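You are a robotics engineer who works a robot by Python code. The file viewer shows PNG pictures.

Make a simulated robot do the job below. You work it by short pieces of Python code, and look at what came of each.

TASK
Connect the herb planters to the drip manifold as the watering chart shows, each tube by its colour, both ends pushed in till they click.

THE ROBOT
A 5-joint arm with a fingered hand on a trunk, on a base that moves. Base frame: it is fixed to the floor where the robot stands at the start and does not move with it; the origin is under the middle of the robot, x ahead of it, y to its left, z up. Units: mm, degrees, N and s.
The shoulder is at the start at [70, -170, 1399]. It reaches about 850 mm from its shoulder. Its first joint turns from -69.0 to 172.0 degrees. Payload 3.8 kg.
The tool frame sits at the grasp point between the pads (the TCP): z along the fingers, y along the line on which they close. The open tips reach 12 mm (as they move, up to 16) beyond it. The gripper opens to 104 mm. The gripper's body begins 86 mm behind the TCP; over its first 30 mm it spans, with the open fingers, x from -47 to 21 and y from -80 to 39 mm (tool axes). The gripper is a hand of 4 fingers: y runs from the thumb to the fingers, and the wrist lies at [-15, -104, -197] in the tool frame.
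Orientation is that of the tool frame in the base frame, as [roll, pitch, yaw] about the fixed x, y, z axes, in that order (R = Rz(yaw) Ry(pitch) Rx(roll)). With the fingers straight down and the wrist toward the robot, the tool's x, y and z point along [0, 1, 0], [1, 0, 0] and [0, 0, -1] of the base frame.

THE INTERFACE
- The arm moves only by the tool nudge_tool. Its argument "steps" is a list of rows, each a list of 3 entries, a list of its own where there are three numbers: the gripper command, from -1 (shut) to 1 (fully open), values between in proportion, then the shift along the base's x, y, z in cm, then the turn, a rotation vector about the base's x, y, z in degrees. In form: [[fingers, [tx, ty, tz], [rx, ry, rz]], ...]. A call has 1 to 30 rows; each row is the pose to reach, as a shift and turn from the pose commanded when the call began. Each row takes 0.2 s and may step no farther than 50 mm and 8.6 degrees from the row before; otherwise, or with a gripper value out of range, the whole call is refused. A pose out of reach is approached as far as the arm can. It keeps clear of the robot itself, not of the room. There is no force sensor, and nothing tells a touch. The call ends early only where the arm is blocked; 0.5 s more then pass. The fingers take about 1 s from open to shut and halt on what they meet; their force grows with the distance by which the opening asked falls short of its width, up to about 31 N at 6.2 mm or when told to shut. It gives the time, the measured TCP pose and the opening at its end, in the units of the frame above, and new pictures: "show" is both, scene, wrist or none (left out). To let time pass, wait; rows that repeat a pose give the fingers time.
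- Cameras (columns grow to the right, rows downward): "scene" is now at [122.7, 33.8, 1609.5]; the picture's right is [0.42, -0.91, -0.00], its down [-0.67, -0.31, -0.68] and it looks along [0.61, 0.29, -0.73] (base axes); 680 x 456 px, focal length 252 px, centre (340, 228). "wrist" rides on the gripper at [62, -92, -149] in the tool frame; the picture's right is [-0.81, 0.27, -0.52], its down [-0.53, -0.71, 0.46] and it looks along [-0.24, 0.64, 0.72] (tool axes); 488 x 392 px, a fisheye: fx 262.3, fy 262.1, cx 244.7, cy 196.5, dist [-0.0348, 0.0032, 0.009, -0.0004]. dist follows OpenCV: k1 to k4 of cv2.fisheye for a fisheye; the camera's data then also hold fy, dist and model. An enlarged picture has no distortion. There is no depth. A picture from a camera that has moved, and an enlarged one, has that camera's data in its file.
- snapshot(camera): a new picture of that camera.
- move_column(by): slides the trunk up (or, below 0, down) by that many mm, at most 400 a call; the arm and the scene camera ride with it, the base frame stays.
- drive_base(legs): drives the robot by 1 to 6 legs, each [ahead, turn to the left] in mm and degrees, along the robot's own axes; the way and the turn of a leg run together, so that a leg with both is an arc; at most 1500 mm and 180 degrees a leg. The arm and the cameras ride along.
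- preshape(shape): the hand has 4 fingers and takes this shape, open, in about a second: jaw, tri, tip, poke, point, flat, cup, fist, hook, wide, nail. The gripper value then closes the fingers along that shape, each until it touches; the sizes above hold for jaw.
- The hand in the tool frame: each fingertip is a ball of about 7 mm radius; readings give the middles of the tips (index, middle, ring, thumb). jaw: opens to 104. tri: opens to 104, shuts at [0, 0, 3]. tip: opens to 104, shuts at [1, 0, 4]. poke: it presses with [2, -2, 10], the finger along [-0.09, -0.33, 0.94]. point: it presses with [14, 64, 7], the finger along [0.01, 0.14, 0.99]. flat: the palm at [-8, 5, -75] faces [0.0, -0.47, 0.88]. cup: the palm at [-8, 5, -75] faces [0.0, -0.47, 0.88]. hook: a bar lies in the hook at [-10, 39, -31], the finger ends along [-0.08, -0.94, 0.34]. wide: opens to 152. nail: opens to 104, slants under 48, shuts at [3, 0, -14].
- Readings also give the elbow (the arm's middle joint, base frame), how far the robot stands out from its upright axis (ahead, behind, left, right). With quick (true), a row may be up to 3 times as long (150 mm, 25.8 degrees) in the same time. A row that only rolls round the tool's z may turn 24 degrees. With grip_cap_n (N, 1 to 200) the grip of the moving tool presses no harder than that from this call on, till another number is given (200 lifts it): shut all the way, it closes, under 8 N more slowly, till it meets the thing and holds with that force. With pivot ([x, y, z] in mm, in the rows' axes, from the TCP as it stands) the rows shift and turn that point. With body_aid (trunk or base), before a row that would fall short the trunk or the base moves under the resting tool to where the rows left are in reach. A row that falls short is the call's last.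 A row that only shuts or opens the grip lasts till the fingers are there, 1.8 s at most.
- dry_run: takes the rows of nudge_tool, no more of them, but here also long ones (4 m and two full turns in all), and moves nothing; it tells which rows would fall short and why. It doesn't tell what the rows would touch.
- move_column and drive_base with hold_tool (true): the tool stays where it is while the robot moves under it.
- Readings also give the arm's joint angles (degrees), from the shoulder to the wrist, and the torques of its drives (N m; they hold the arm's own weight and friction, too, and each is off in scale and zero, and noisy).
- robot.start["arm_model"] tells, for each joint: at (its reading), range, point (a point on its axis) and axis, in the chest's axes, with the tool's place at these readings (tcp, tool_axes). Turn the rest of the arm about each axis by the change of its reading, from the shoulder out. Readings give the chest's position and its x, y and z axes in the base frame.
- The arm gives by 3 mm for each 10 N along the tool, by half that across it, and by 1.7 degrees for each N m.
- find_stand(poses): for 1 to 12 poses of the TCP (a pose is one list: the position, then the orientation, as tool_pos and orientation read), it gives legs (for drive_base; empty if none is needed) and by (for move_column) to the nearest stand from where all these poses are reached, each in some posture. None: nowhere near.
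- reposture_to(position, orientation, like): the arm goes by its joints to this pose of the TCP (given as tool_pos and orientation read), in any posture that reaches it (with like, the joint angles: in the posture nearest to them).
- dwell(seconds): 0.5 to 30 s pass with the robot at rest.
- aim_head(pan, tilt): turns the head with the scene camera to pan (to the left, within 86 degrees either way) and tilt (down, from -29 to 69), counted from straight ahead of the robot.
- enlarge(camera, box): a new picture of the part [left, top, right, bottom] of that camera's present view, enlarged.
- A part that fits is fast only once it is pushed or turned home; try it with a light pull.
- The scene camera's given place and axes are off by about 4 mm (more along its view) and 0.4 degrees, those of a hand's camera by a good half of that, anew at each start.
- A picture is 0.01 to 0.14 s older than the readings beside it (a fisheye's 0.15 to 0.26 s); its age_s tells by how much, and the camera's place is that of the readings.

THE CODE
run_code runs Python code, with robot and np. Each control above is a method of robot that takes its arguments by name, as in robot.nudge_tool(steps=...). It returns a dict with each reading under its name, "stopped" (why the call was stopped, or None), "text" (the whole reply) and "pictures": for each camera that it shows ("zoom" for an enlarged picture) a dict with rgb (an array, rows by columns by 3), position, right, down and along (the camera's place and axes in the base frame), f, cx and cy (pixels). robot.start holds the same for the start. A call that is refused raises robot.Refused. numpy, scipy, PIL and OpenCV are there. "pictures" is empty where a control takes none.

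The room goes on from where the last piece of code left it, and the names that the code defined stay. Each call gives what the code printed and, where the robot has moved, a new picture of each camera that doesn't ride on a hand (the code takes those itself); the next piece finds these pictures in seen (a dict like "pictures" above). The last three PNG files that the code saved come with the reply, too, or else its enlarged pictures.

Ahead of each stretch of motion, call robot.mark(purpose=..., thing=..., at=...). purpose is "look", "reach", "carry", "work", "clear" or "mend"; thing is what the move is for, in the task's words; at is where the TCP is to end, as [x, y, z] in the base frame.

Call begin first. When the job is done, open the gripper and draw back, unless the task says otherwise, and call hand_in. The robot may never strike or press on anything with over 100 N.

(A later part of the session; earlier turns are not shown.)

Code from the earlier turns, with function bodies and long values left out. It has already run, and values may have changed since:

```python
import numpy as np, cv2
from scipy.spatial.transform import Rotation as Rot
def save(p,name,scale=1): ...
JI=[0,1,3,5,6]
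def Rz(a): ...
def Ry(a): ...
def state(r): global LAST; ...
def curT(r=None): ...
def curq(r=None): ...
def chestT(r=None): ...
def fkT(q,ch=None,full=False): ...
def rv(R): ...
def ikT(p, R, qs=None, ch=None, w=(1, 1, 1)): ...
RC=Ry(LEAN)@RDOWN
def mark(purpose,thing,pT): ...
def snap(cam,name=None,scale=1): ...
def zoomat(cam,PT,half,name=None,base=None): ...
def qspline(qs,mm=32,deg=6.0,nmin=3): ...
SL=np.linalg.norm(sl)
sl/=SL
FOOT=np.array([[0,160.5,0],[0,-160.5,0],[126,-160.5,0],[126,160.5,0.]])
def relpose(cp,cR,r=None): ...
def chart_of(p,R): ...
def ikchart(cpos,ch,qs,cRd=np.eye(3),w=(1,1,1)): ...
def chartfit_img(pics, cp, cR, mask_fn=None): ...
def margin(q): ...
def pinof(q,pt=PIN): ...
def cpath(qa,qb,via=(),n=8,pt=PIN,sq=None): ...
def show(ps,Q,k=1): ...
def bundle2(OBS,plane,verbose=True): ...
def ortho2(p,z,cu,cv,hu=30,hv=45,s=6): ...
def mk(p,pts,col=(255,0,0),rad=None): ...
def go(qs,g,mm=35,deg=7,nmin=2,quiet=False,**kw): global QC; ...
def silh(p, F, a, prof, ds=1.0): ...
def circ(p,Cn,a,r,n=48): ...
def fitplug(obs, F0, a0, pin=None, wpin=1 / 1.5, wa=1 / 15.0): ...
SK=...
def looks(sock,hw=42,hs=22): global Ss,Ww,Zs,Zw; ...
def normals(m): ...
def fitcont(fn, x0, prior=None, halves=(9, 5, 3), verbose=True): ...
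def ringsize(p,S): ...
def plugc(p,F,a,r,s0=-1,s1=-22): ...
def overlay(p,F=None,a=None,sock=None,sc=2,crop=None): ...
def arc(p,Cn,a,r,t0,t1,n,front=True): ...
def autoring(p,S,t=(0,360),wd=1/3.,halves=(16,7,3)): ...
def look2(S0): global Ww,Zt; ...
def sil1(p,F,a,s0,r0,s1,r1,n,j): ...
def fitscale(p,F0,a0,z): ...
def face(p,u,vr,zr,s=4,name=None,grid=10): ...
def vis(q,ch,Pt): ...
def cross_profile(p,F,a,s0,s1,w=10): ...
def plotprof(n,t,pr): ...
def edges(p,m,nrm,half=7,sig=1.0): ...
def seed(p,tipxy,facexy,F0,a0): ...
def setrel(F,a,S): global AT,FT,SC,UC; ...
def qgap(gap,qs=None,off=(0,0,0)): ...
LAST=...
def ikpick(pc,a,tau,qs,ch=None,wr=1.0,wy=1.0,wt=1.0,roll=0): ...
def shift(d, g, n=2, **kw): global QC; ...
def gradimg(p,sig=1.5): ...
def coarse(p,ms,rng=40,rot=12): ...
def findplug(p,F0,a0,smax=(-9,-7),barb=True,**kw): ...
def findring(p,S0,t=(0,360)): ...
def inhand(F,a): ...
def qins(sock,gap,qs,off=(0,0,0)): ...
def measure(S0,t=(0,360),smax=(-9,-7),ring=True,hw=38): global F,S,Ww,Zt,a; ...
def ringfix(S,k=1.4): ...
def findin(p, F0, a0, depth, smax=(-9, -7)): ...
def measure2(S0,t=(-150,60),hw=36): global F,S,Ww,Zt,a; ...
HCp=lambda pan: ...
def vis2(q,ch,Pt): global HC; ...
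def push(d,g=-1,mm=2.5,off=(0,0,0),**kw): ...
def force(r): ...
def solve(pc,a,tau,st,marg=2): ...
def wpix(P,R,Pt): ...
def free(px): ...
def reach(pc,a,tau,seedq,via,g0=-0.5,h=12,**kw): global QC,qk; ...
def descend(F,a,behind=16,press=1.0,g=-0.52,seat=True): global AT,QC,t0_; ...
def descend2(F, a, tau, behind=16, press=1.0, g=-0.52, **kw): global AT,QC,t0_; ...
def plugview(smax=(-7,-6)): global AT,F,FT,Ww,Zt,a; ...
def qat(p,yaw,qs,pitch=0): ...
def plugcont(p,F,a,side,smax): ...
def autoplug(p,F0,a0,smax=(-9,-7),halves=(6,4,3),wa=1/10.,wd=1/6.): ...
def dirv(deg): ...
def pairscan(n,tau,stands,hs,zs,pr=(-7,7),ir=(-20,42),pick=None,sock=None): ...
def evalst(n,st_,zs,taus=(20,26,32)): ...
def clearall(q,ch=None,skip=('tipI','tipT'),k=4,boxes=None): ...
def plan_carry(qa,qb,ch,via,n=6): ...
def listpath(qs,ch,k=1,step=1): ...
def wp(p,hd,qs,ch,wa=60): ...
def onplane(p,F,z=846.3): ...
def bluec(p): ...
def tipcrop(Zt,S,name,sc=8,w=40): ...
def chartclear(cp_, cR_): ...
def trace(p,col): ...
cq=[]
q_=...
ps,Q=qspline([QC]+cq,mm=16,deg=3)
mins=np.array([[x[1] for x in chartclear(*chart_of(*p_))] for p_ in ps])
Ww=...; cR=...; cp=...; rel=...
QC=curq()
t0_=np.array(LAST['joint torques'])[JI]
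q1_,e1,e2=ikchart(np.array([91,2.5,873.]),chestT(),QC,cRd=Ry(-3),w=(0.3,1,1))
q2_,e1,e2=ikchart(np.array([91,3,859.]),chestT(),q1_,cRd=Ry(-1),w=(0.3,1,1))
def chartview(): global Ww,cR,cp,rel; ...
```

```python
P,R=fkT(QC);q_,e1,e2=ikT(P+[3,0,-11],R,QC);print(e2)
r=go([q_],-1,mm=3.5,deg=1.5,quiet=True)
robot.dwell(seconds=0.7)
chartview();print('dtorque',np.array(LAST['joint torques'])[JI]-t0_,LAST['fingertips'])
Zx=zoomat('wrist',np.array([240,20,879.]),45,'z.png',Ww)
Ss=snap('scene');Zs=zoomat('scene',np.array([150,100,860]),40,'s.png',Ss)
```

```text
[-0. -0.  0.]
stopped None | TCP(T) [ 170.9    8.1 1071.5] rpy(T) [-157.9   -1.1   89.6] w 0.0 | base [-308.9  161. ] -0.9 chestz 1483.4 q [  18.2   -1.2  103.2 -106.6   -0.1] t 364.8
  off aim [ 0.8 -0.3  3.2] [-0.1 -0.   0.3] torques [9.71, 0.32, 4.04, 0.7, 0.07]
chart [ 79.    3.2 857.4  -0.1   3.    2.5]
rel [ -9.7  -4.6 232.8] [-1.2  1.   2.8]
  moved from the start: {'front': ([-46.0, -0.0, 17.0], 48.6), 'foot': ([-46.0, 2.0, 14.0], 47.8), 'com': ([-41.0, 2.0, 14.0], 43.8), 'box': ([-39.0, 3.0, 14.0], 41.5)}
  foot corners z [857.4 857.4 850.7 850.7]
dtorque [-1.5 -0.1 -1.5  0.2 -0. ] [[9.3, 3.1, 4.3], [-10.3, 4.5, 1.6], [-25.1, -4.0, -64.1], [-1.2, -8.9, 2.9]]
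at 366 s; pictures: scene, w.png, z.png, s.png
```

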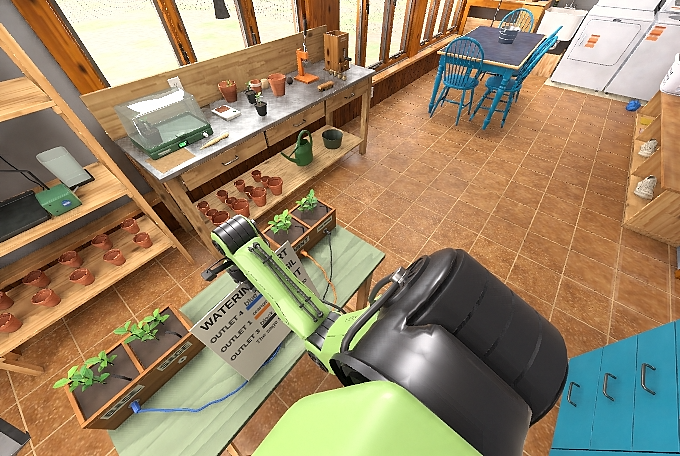

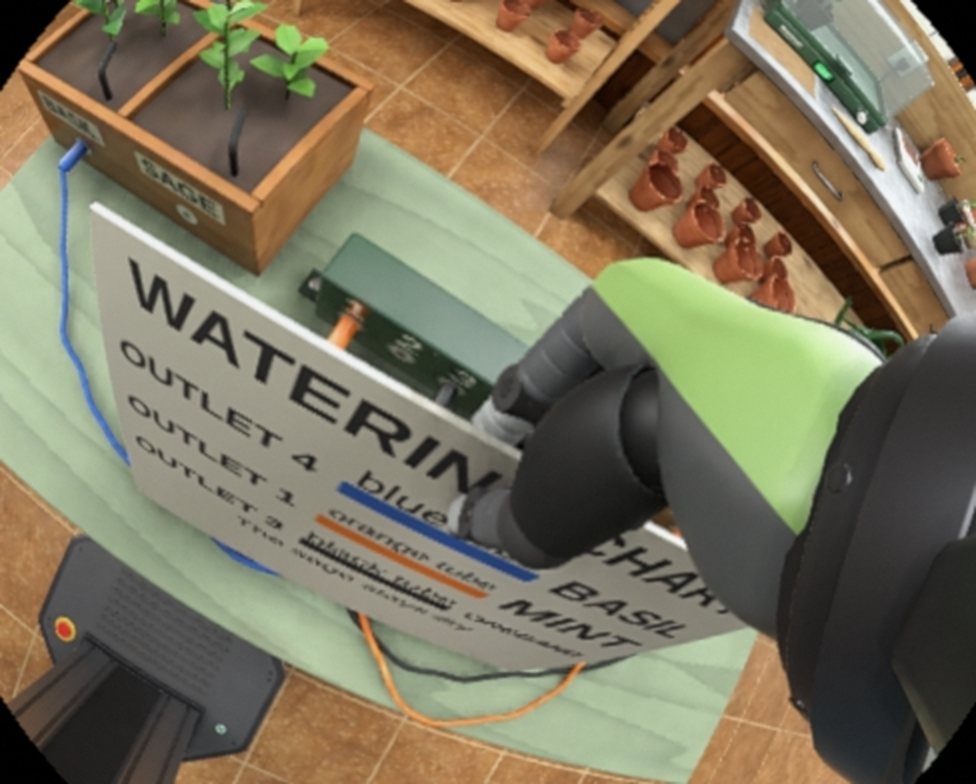

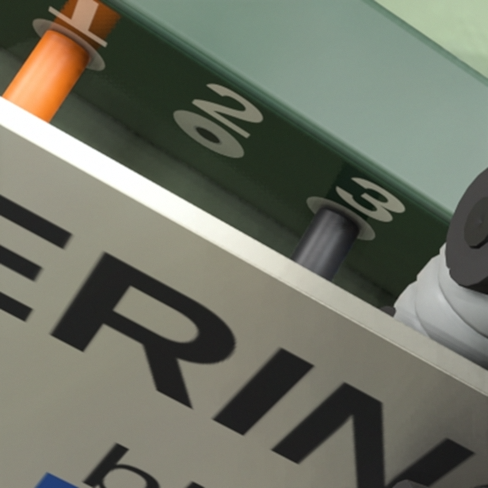

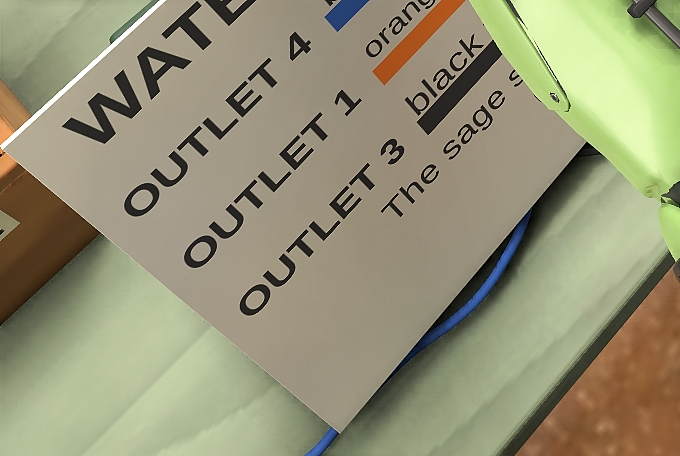

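```python
relH=(np.array([-9.5,13.0,232.3]),RC.T@Rot.from_rotvec(np.radians([-1.5,-3.4,1.5])).as_matrix());rel=relH
q_=QC.copy();cq=[]
for uf,zf,th in ((88,872,-5),(102,866,-11.5),(106,855,-13.5)):
    q_,e1,e2=ikchart(np.array([uf,3.5,zf]),chestT(),q_,cRd=Ry(th),w=(0.3,1,1));cq.append(q_);cp_,cR_=chart_of(*fkT(q_));print(uf,q_,e2,fkT(q_)[0],'rear edge',cp_+cR_@[126,0,0])
r=go(cq,-1,mm=6,deg=2,quiet=True)
robot.dwell(seconds=0.7)
chartview();print('dtorque',np.array(LAST['joint torques'])[JI]-t0_,LAST['fingertips'],'rear edge',cp+cR@[126,0,0])
Zx=zoomat('wrist',np.array([240,20,879.]),45,'z.png',Ww)
```

```text
88 [  14.9   -1.1  113.6 -109.9    0.9] [-0.2  0.  -0. ] [ 149.2    6.2 1096.7] rear edge [213.5   3.5 883. ]
102 [   8.9   -1.2  120.5 -104.4    0.6] [-0.3  0.  -0. ] [ 137.4    6.4 1096.1] rear edge [225.5   3.6 891.1]
106 [   6.    -1.2  121.4 -100.4    0.5] [-0.3  0.  -0. ] [ 133.3    6.5 1086.2] rear edge [228.5   3.6 884.4]
stopped None | TCP(T) [ 133.7    5.9 1086.8] rpy(T) [-169.9   -1.5   88.7] w 0.0 | base [-308.9  161. ] -0.9 chestz 1481.8 q [   6.2   -1.1  121.5 -100.7    0.5] t 368.9
  off aim [ 0.4 -0.6  0.6] [ 0.   0.2 -0.1] torques [8.54, 0.85, 5.89, 0.78, 0.09]
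chart [ 87.2   3.6 858.4   0.5  -8.7   3.4]
rel [ -9.3  -5.7 232.9] [-0.5  1.3  4.8]
  moved from the start: {'front': ([-37.0, 0.0, 18.0], 41.5), 'foot': ([-38.0, 4.0, 28.0], 47.2), 'com': ([-50.0, 2.0, 25.0], 56.1), 'box': ([-57.0, 2.0, 26.0], 62.5)}
  foot corners z [859.  857.8 876.7 878. ]
dtorque [-2.6  0.4  0.3  0.3  0. ] [[7.2, 3.7, 3.7], [-10.7, 5.5, 3.4], [-25.1, -4.0, -64.1], [-1.2, -8.9, 2.9]] rear edge [211.5  10.9 877.4]
at 370 s; pictures: scene, w.png, z.png
```

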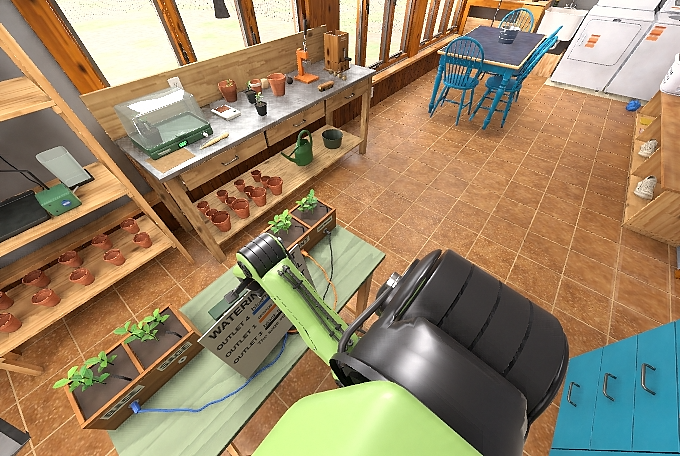

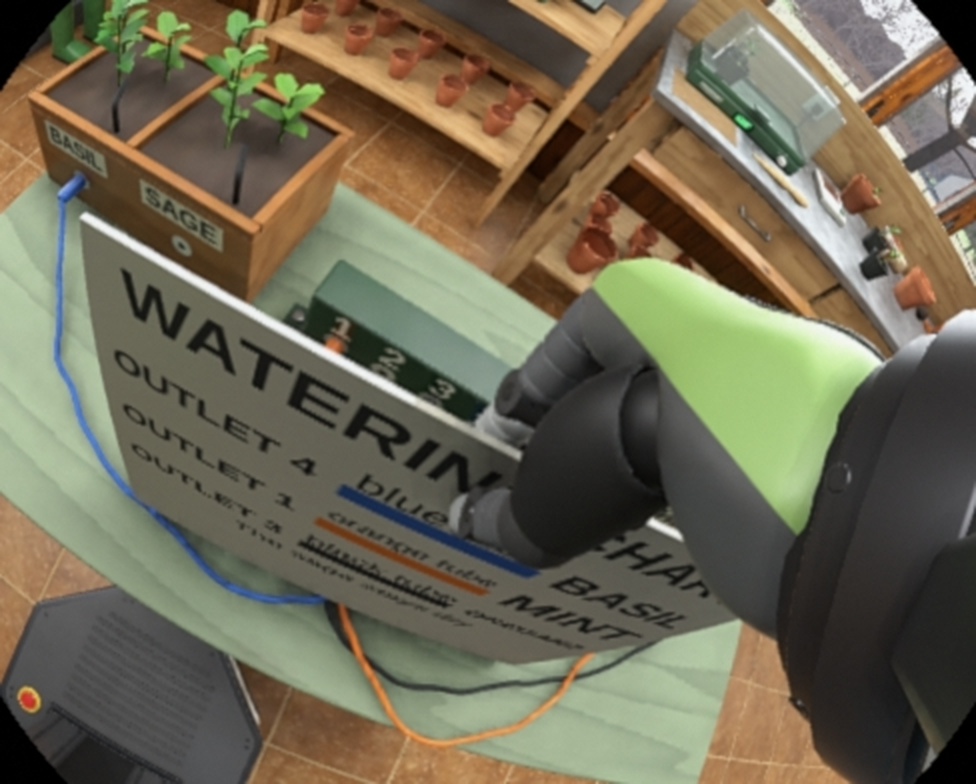

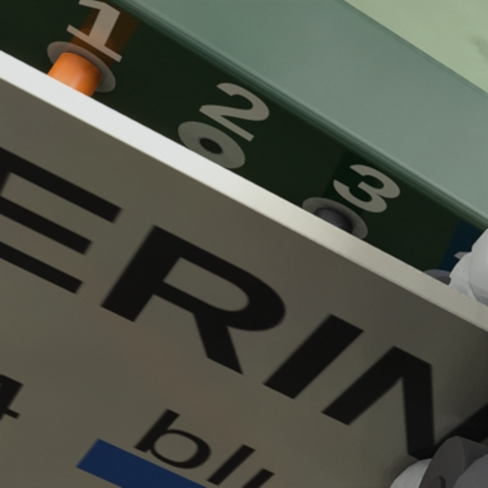

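```python
P,R=fkT(QC)
q1_,e1,e2=ikT(P+[1,-1.5,7],Rz(-1)@Ry(-4)@R,QC,w=(1,1,0.5));q2_,e1,e2=ikT(P+[2,-2.5,7],Rz(-2.5)@Ry(-10)@R,q1_,w=(1,1,0.5));print(q2_,e2)
r=go([q1_,q2_],-1,mm=5,deg=2.5,quiet=True)
robot.dwell(seconds=0.7)
Ww=snap('wrist','w.png',2)
P1,R1=curT();cR0=Rz(1)@Ry(-13.3);cp,cR=chartfit_img([Ww],P1-cR0@np.array([79,6,219.]),cR0);rel=relpose(cp,cR)
chartview();print('dtorque',np.array(LAST['joint torques'])[JI]-t0_,LAST['fingertips'],'rear edge',cp+cR@[126,0,0])
```

```text
[ -0.2  -0.9 126.8 -89.6   1.9] [ 0.   0.4 -1. ]
stopped None | TCP(T) [ 136.5    3.2 1092.1] rpy(T) [-179.6   -1.8   87.7] w 0.0 | base [-308.9  161. ] -0.9 chestz 1481.8 q [  0.2  -0.7 126.7 -90.3   1.7] t 371.0
  off aim [ 1.1 -0.1  0.8] [-0.2  0.4  0.1] torques [8.0, 1.2, 5.94, 0.83, 0.16]
chart [109.2   1.7 861.5   0.5 -13.3   2.5]
chart [109.2   1.7 861.5   0.5 -13.3   2.5]
rel [ -9.8 -25.6 230.6] [-0.1  6.4  5.1]
  moved from the start: {'front': ([-15.0, -2.0, 21.0], 26.2), 'foot': ([-17.0, 1.0, 36.0], 39.6), 'com': ([-36.0, -1.0, 31.0], 47.0), 'box': ([-46.0, -1.0, 32.0], 55.9)}
  foot corners z [862.2 860.9 889.9 891.2]
dtorque [-3.2  0.7  0.4  0.4  0.1] [[7.2, 3.7, 3.7], [-10.7, 5.5, 3.4], [-25.1, -4.0, -64.1], [-0.3, -8.4, 2.7]] rear edge [231.7   7.1 890.5]
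at 372 s; pictures: scene, w.png
```

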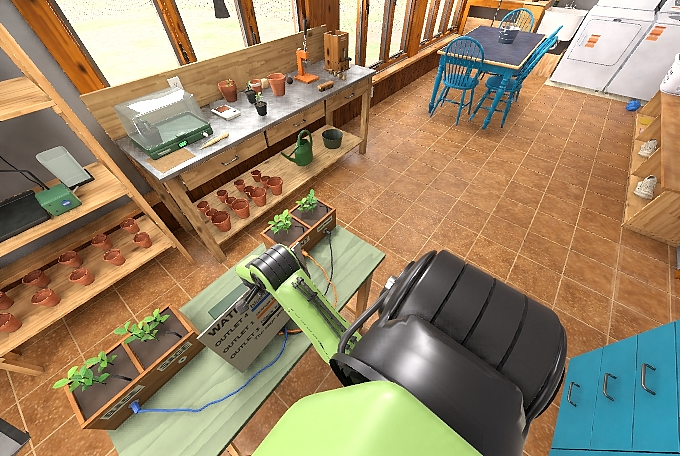

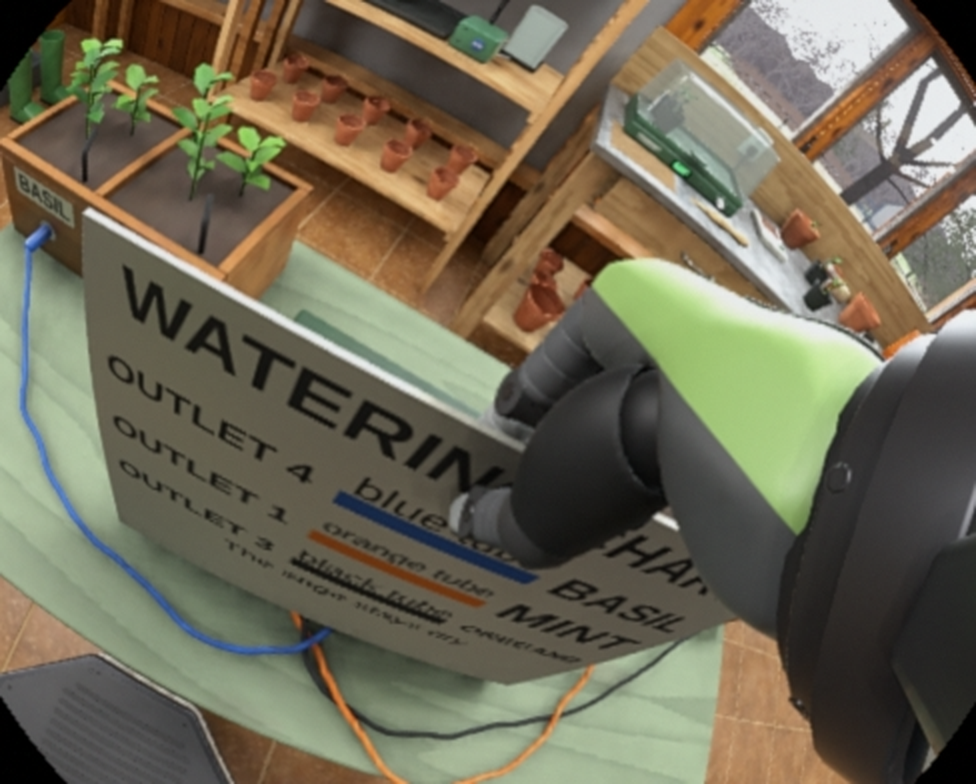

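```python
t1_=np.array(LAST['joint torques'])[JI]
P,R=fkT(QC);q_,e1,e2=ikT(P+[0,0,-11],Ry(2)@R,QC,w=(1,1,0.5));print(e2)
r=go([q_],-1,mm=3.5,deg=1.5,quiet=True)
robot.dwell(seconds=0.7)
rel=relpose(cp+[0,0,-10],cR)
chartview();print('dtorque',np.array(LAST['joint torques'])[JI]-t1_,LAST['fingertips'],'rear edge',cp+cR@[126,0,0])
```

```text
[ 0.  0. -0.]
stopped None | TCP(T) [ 135.1    4.  1084.1] rpy(T) [-178.3   -1.7   87.6] w 0.0 | base [-309.  161.] -0.9 chestz 1482.3 q [  0.4  -0.7 125.  -90.3   1.9] t 372.7
  off aim [-0.3  0.7  3.8] [-0.3 -0.2  0. ] torques [7.31, 0.65, 3.84, 0.91, 0.06]
chart [111.7   1.4 852.5  -0.  -14.3   2.7]
rel [-10.5 -16.4 232. ] [-0.6  4.1  5.4]
  moved from the start: {'front': ([-13.0, -2.0, 12.0], 17.8), 'foot': ([-15.0, 1.0, 28.0], 31.4), 'com': ([-35.0, -0.0, 22.0], 41.2), 'box': ([-45.0, 0.0, 24.0], 51.3)}
  foot corners z [851.5 853.5 884.5 882.5]
dtorque [-0.7 -0.5 -2.1  0.1 -0.1] [[7.2, 3.7, 3.7], [-10.7, 5.5, 3.4], [-25.1, -4.0, -64.1], [-1.1, -9.5, 3.4]] rear edge [233.7   7.2 883.5]
at 373 s; pictures: scene, w.png
```

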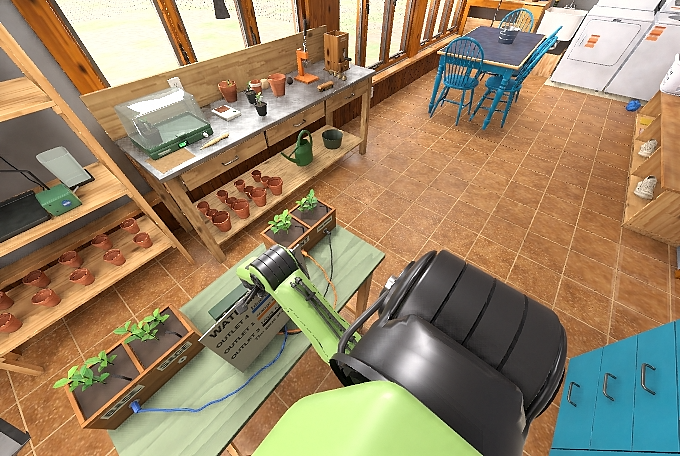

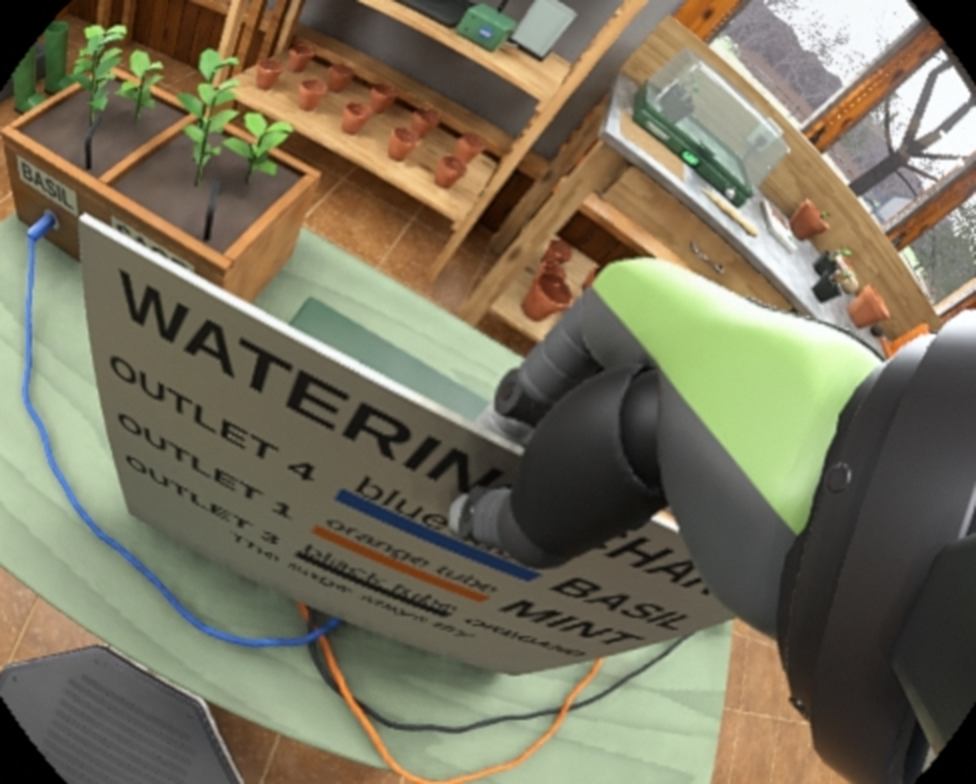

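```python
mark('clear','watering chart',np.array([120,4,1190.]))
P,R=fkT(QC);q_,e1,e2=ikT(P+[-1,0,3],R,QC,w=(1,1,0.5))
r=go([q_],[-0.7,-0.4],mm=3,deg=1.5,quiet=True,nmin=2)
r=robot.dwell(seconds=1.5);state(r)
def chartview2():
    global cp,cR,rel
    rel=relpose(cp,cR);chartview()
chartview2();print(LAST['fingertips'],'rear edge',cp+cR@[126,0,0])
P,R=curT();print('board in the tool frame at the tips: y =',(R.T@(cp+cR@((SL-30)*sl)-P)))
```

```text
stopped None | TCP(T) [ 135.7    2.7 1084.1] rpy(T) [-178.1   -1.8   87.6] w 11.0 | base [-308.9  161. ] -0.9 chestz 1482.8 q [  0.4  -0.7 125.3 -90.6   1.9] t 374.3
  off aim [ 1.3 -2.3 -0.1] [-0.2  0.   0. ] torques [7.05, -0.09, 5.32, 0.75, 0.06]
stopped None | TCP(T) [ 135.8    2.8 1084. ] rpy(T) [-178.1   -1.8   87.6] w 30.1 | base [-308.9  161. ] -0.9 chestz 1482.8 q [  0.4  -0.7 125.3 -90.6   1.9] t 375.8
chart [112.5   0.1 848.9  -1.9 -15.9   2.4]
rel [-11.1 -15.3 235.5] [-2.5  2.3  5.5]
  moved from the start: {'front': ([-12.0, -3.0, 9.0], 15.1), 'foot': ([-14.0, -1.0, 26.0], 29.6), 'com': ([-36.0, 1.0, 19.0], 41.3), 'box': ([-48.0, 3.0, 21.0], 52.9)}
  foot corners z [842.9 855.  889.4 877.2]
[[9.1, 22.1, 4.9], [-9.3, 22.0, 4.1], [-25.2, -7.3, -54.9], [0.0, -24.0, 3.2]] rear edge [233.6   5.9 883.3]
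board in the tool frame at the tips: y = [ 6.2 -8.2  3.4]
at 376 s; pictures: scene, w.png
```

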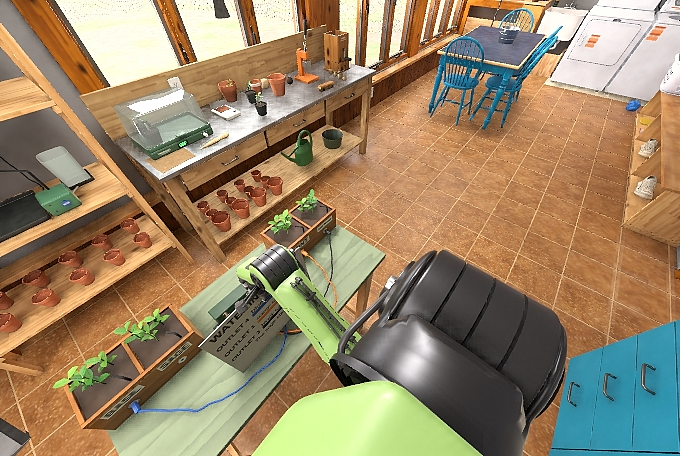

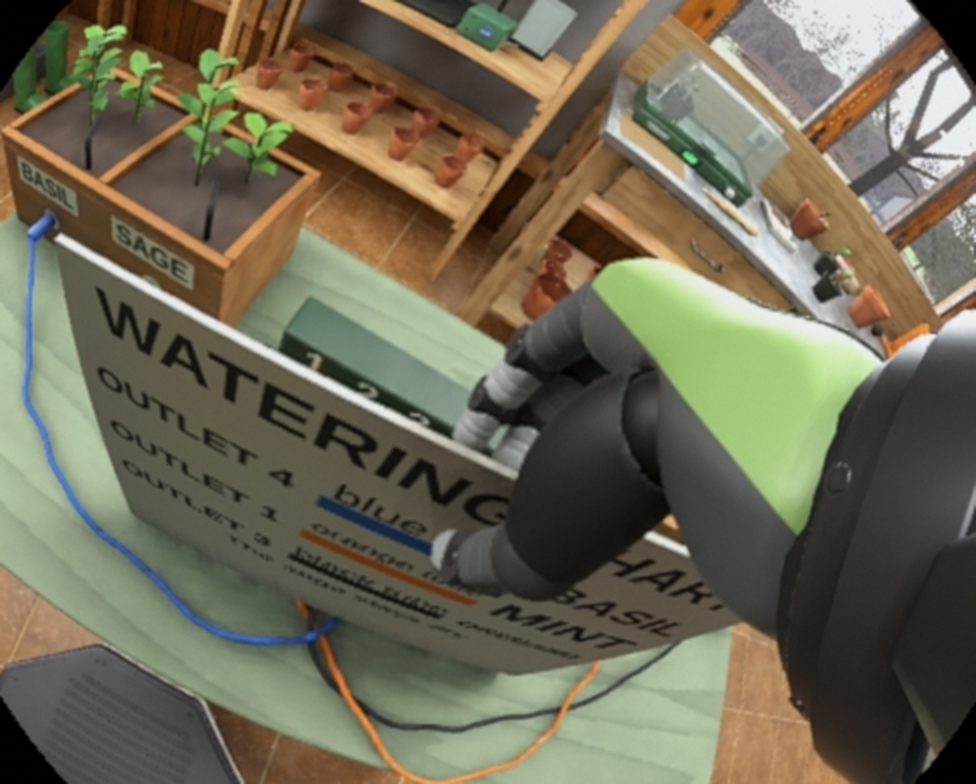

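```python
P,R=fkT(QC)
q1_,e1,e2=ikT(P+[-4,0,25],R,QC,w=(1,1,0.5));q2_,e1,e2=ikT(P+[-2,0,60],R,q1_,w=(1,1,0.5));print(q2_,e2)
q3_,e1,e2=ikT(P+[15,0,120],Ry(-6)@R,q2_,w=(1,1,0.5));print(q3_,e2)
mark('clear','watering chart',fkT(q3_)[0])
r=go([q1_,q2_,q3_],lambda n:list(np.minimum(1,np.linspace(-0.1,1.3,n))),mm=18,deg=4,quiet=True)
r=robot.dwell(seconds=2.0);state(r)
chartview2()
Zx=zoomat('wrist',np.array([240,25,879.]),48,'z.png',Ww)
Ss=snap('scene');Zs=zoomat('scene',np.array([170,120,900]),70,'s.png',Ss)
```

```text
[   6.8   -0.9  132.3 -104.1    1.9] [ 0.   0.  -0.1]
[  13.8   -1.   136.9 -109.6    2. ] [ 0.   0.  -0.1]
stopped None | TCP(T) [ 149.9    2.7 1204.4] rpy(T) [176.3  -2.3  87.9] w 97.3 | base [-308.9  161. ] -0.9 chestz 1482.8 q [  14.1   -0.9  136.7 -110.1    2. ] t 378.1
  off aim [-0.5 -1.2  0.1] [0.1 0.3 0. ] torques [8.97, -0.29, 3.84, 0.83, 0.09]
stopped None | TCP(T) [ 150.     2.5 1204.2] rpy(T) [176.3  -2.1  87.9] w 97.3 | base [-308.9  161. ] -0.9 chestz 1482.8 q [  14.1   -0.8  136.7 -110.1    2. ] t 380.1
chart [112.9   0.3 847.9  -1.8 -15.8   2.5]
rel [-16.6 -59.9 352.8] [-2.6  7.9  5.4]
  moved from the start: {'front': ([-12.0, -3.0, 8.0], 14.3), 'foot': ([-14.0, -0.0, 25.0], 28.5), 'com': ([-36.0, 1.0, 18.0], 40.5), 'box': ([-48.0, 3.0, 20.0], 52.1)}
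  foot corners z [841.9 853.9 888.2 876.2]
at 382 s; pictures: scene, w.png, z.png, s.png
```

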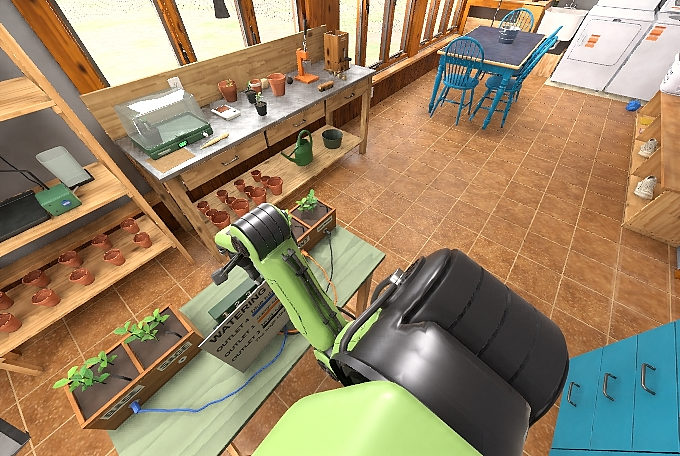

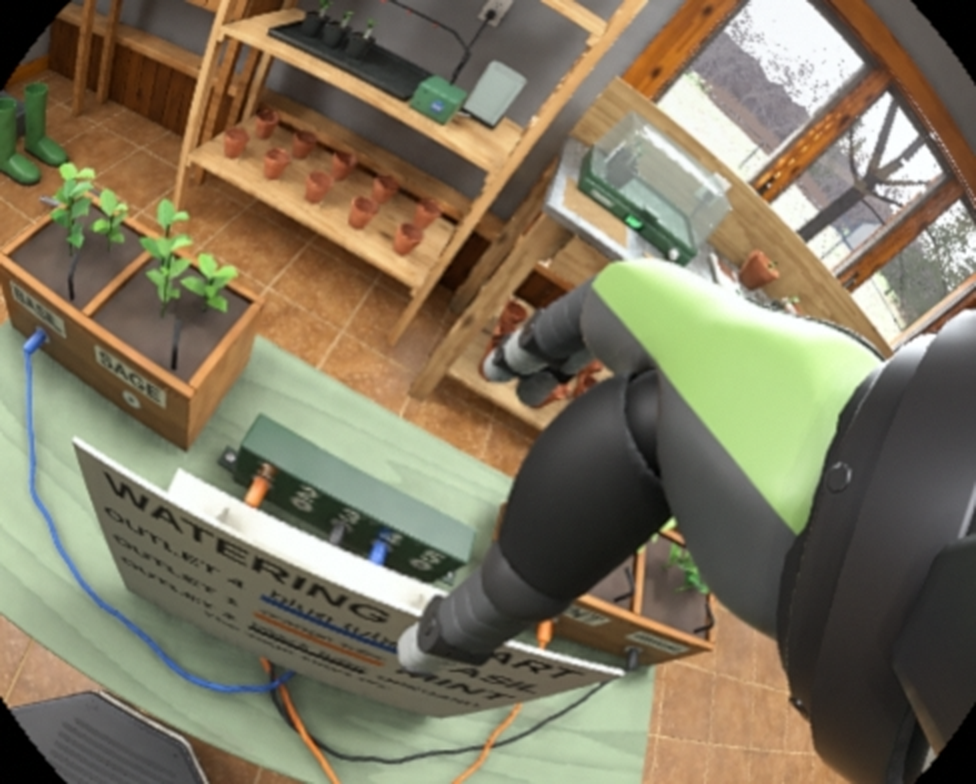

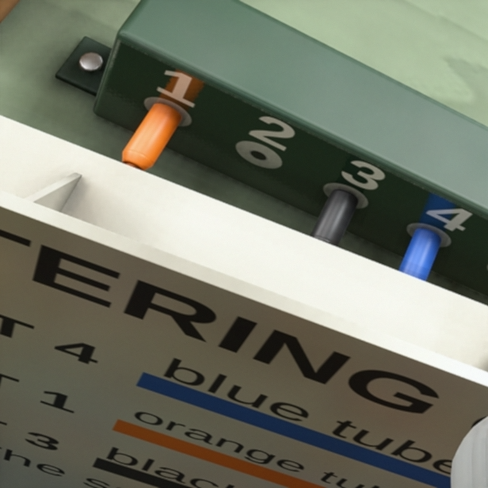

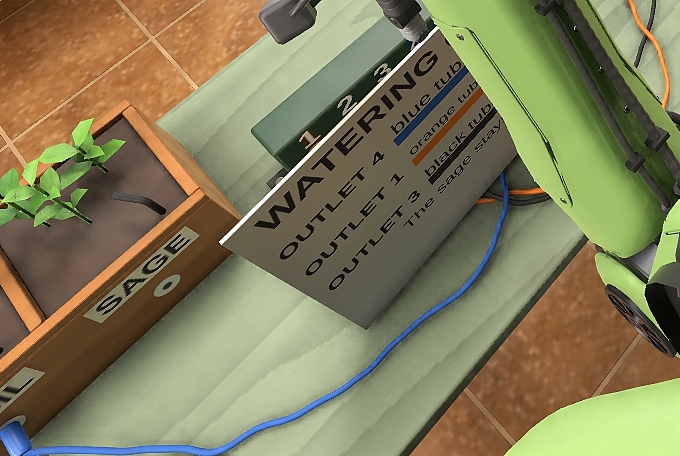

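```python
r=robot.dwell(seconds=5);state(r)
chartview2()
tiles=[]
for n in ('o1','o3','o4','basil','mint','oreg'):
    Z_=zoomat('wrist',SK[n]-[8,0,0],14,None,Ww);tiles.append(Z_['rgb'])
save(np.vstack([np.hstack(tiles[:3]),np.hstack(tiles[3:])]),'a.png')
```

```text
stopped None | TCP(T) [ 150.     2.5 1204.3] rpy(T) [176.3  -2.1  87.9] w 97.3 | base [-308.9  161. ] -0.9 chestz 1482.8 q [  14.1   -0.8  136.7 -110.1    2. ] t 389.4
chart [112.9   0.3 847.9  -1.8 -15.8   2.5]
rel [-16.6 -59.9 352.9] [-2.6  7.9  5.5]
  moved from the start: {'front': ([-12.0, -3.0, 8.0], 14.3), 'foot': ([-14.0, -0.0, 25.0], 28.5), 'com': ([-36.0, 1.0, 18.0], 40.4), 'box': ([-48.0, 3.0, 20.0], 52.1)}
  foot corners z [841.9 853.9 888.2 876.2]
at 392 s; pictures: scene, w.png, a.png
```

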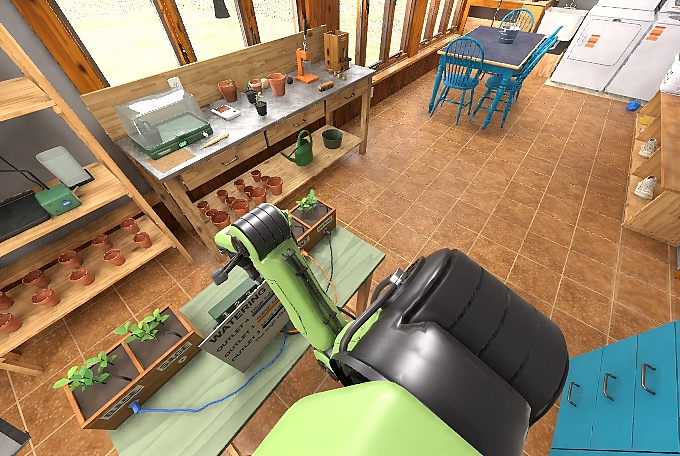

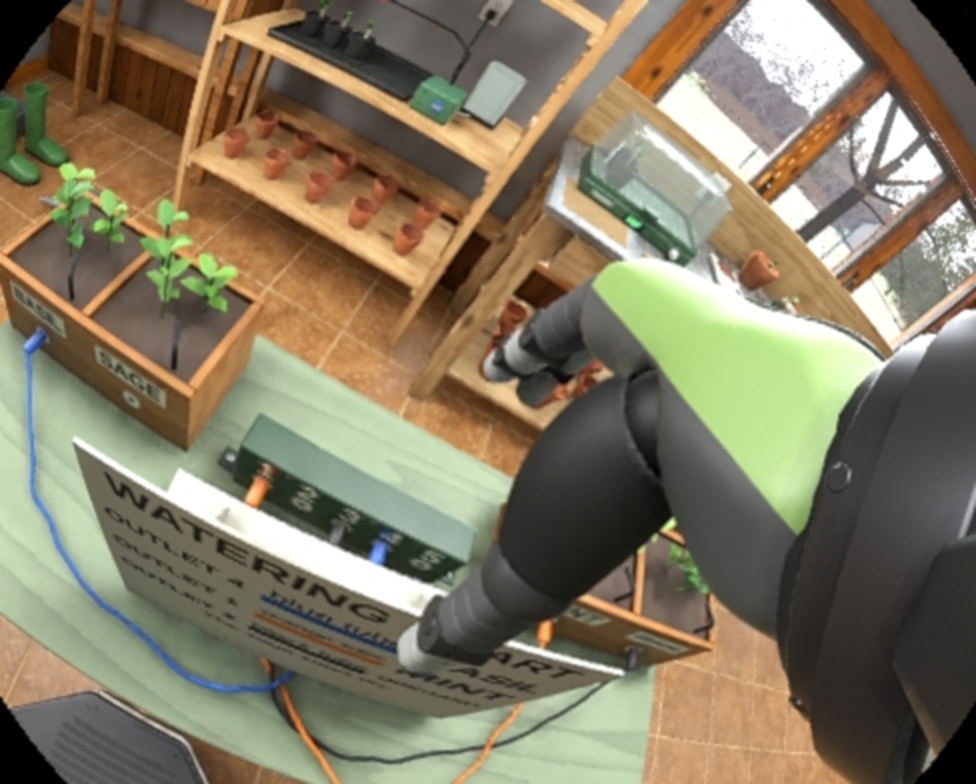

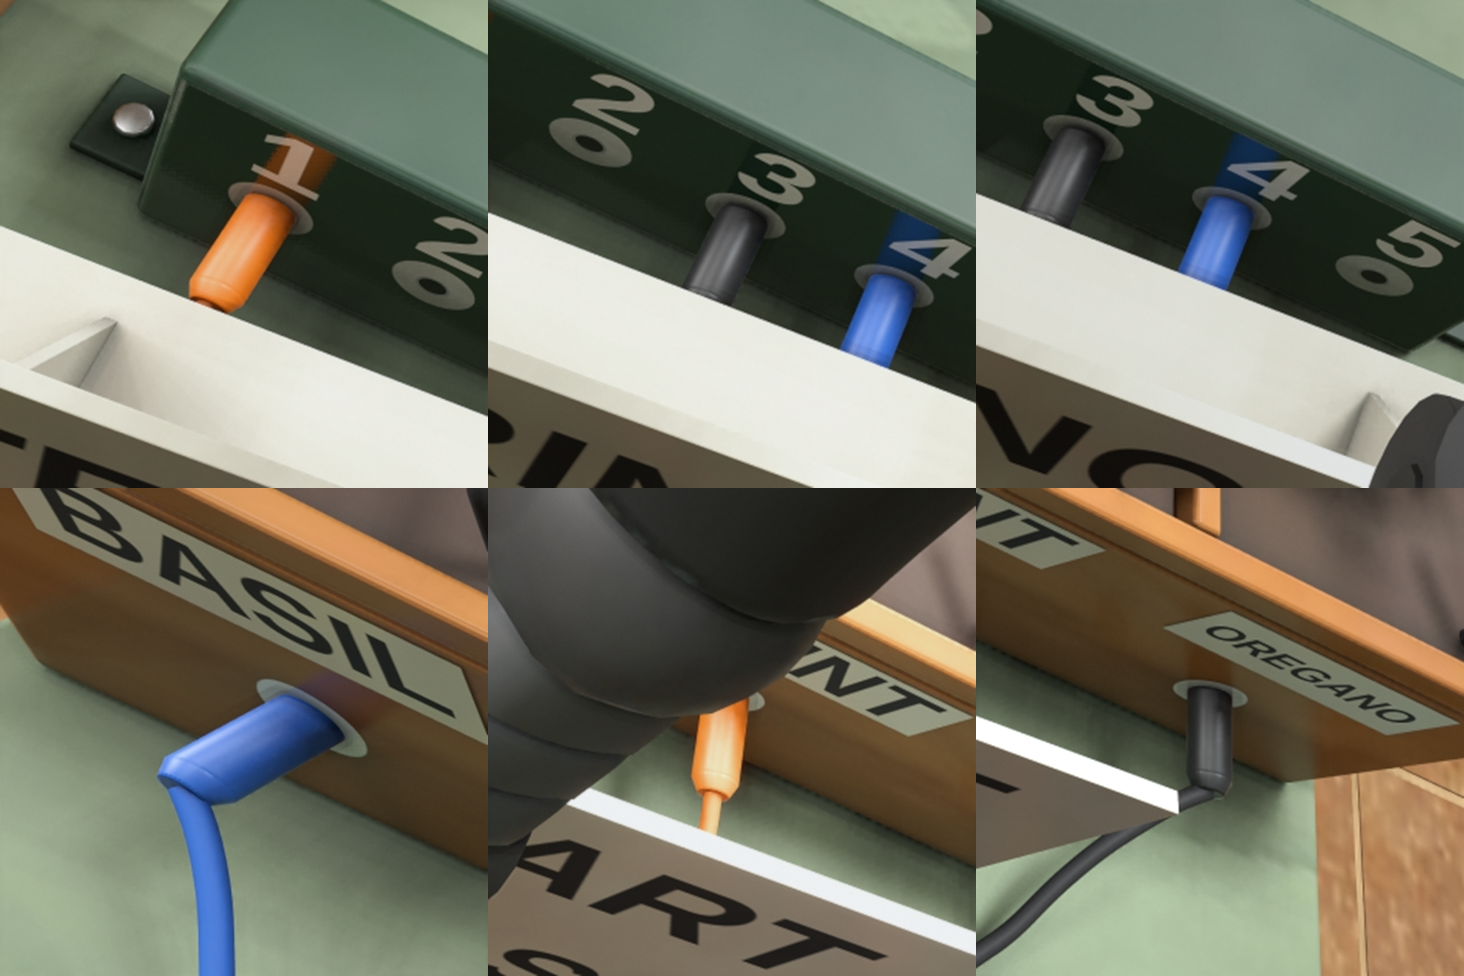

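Request:
hand_in()

```text
Handed in.
```

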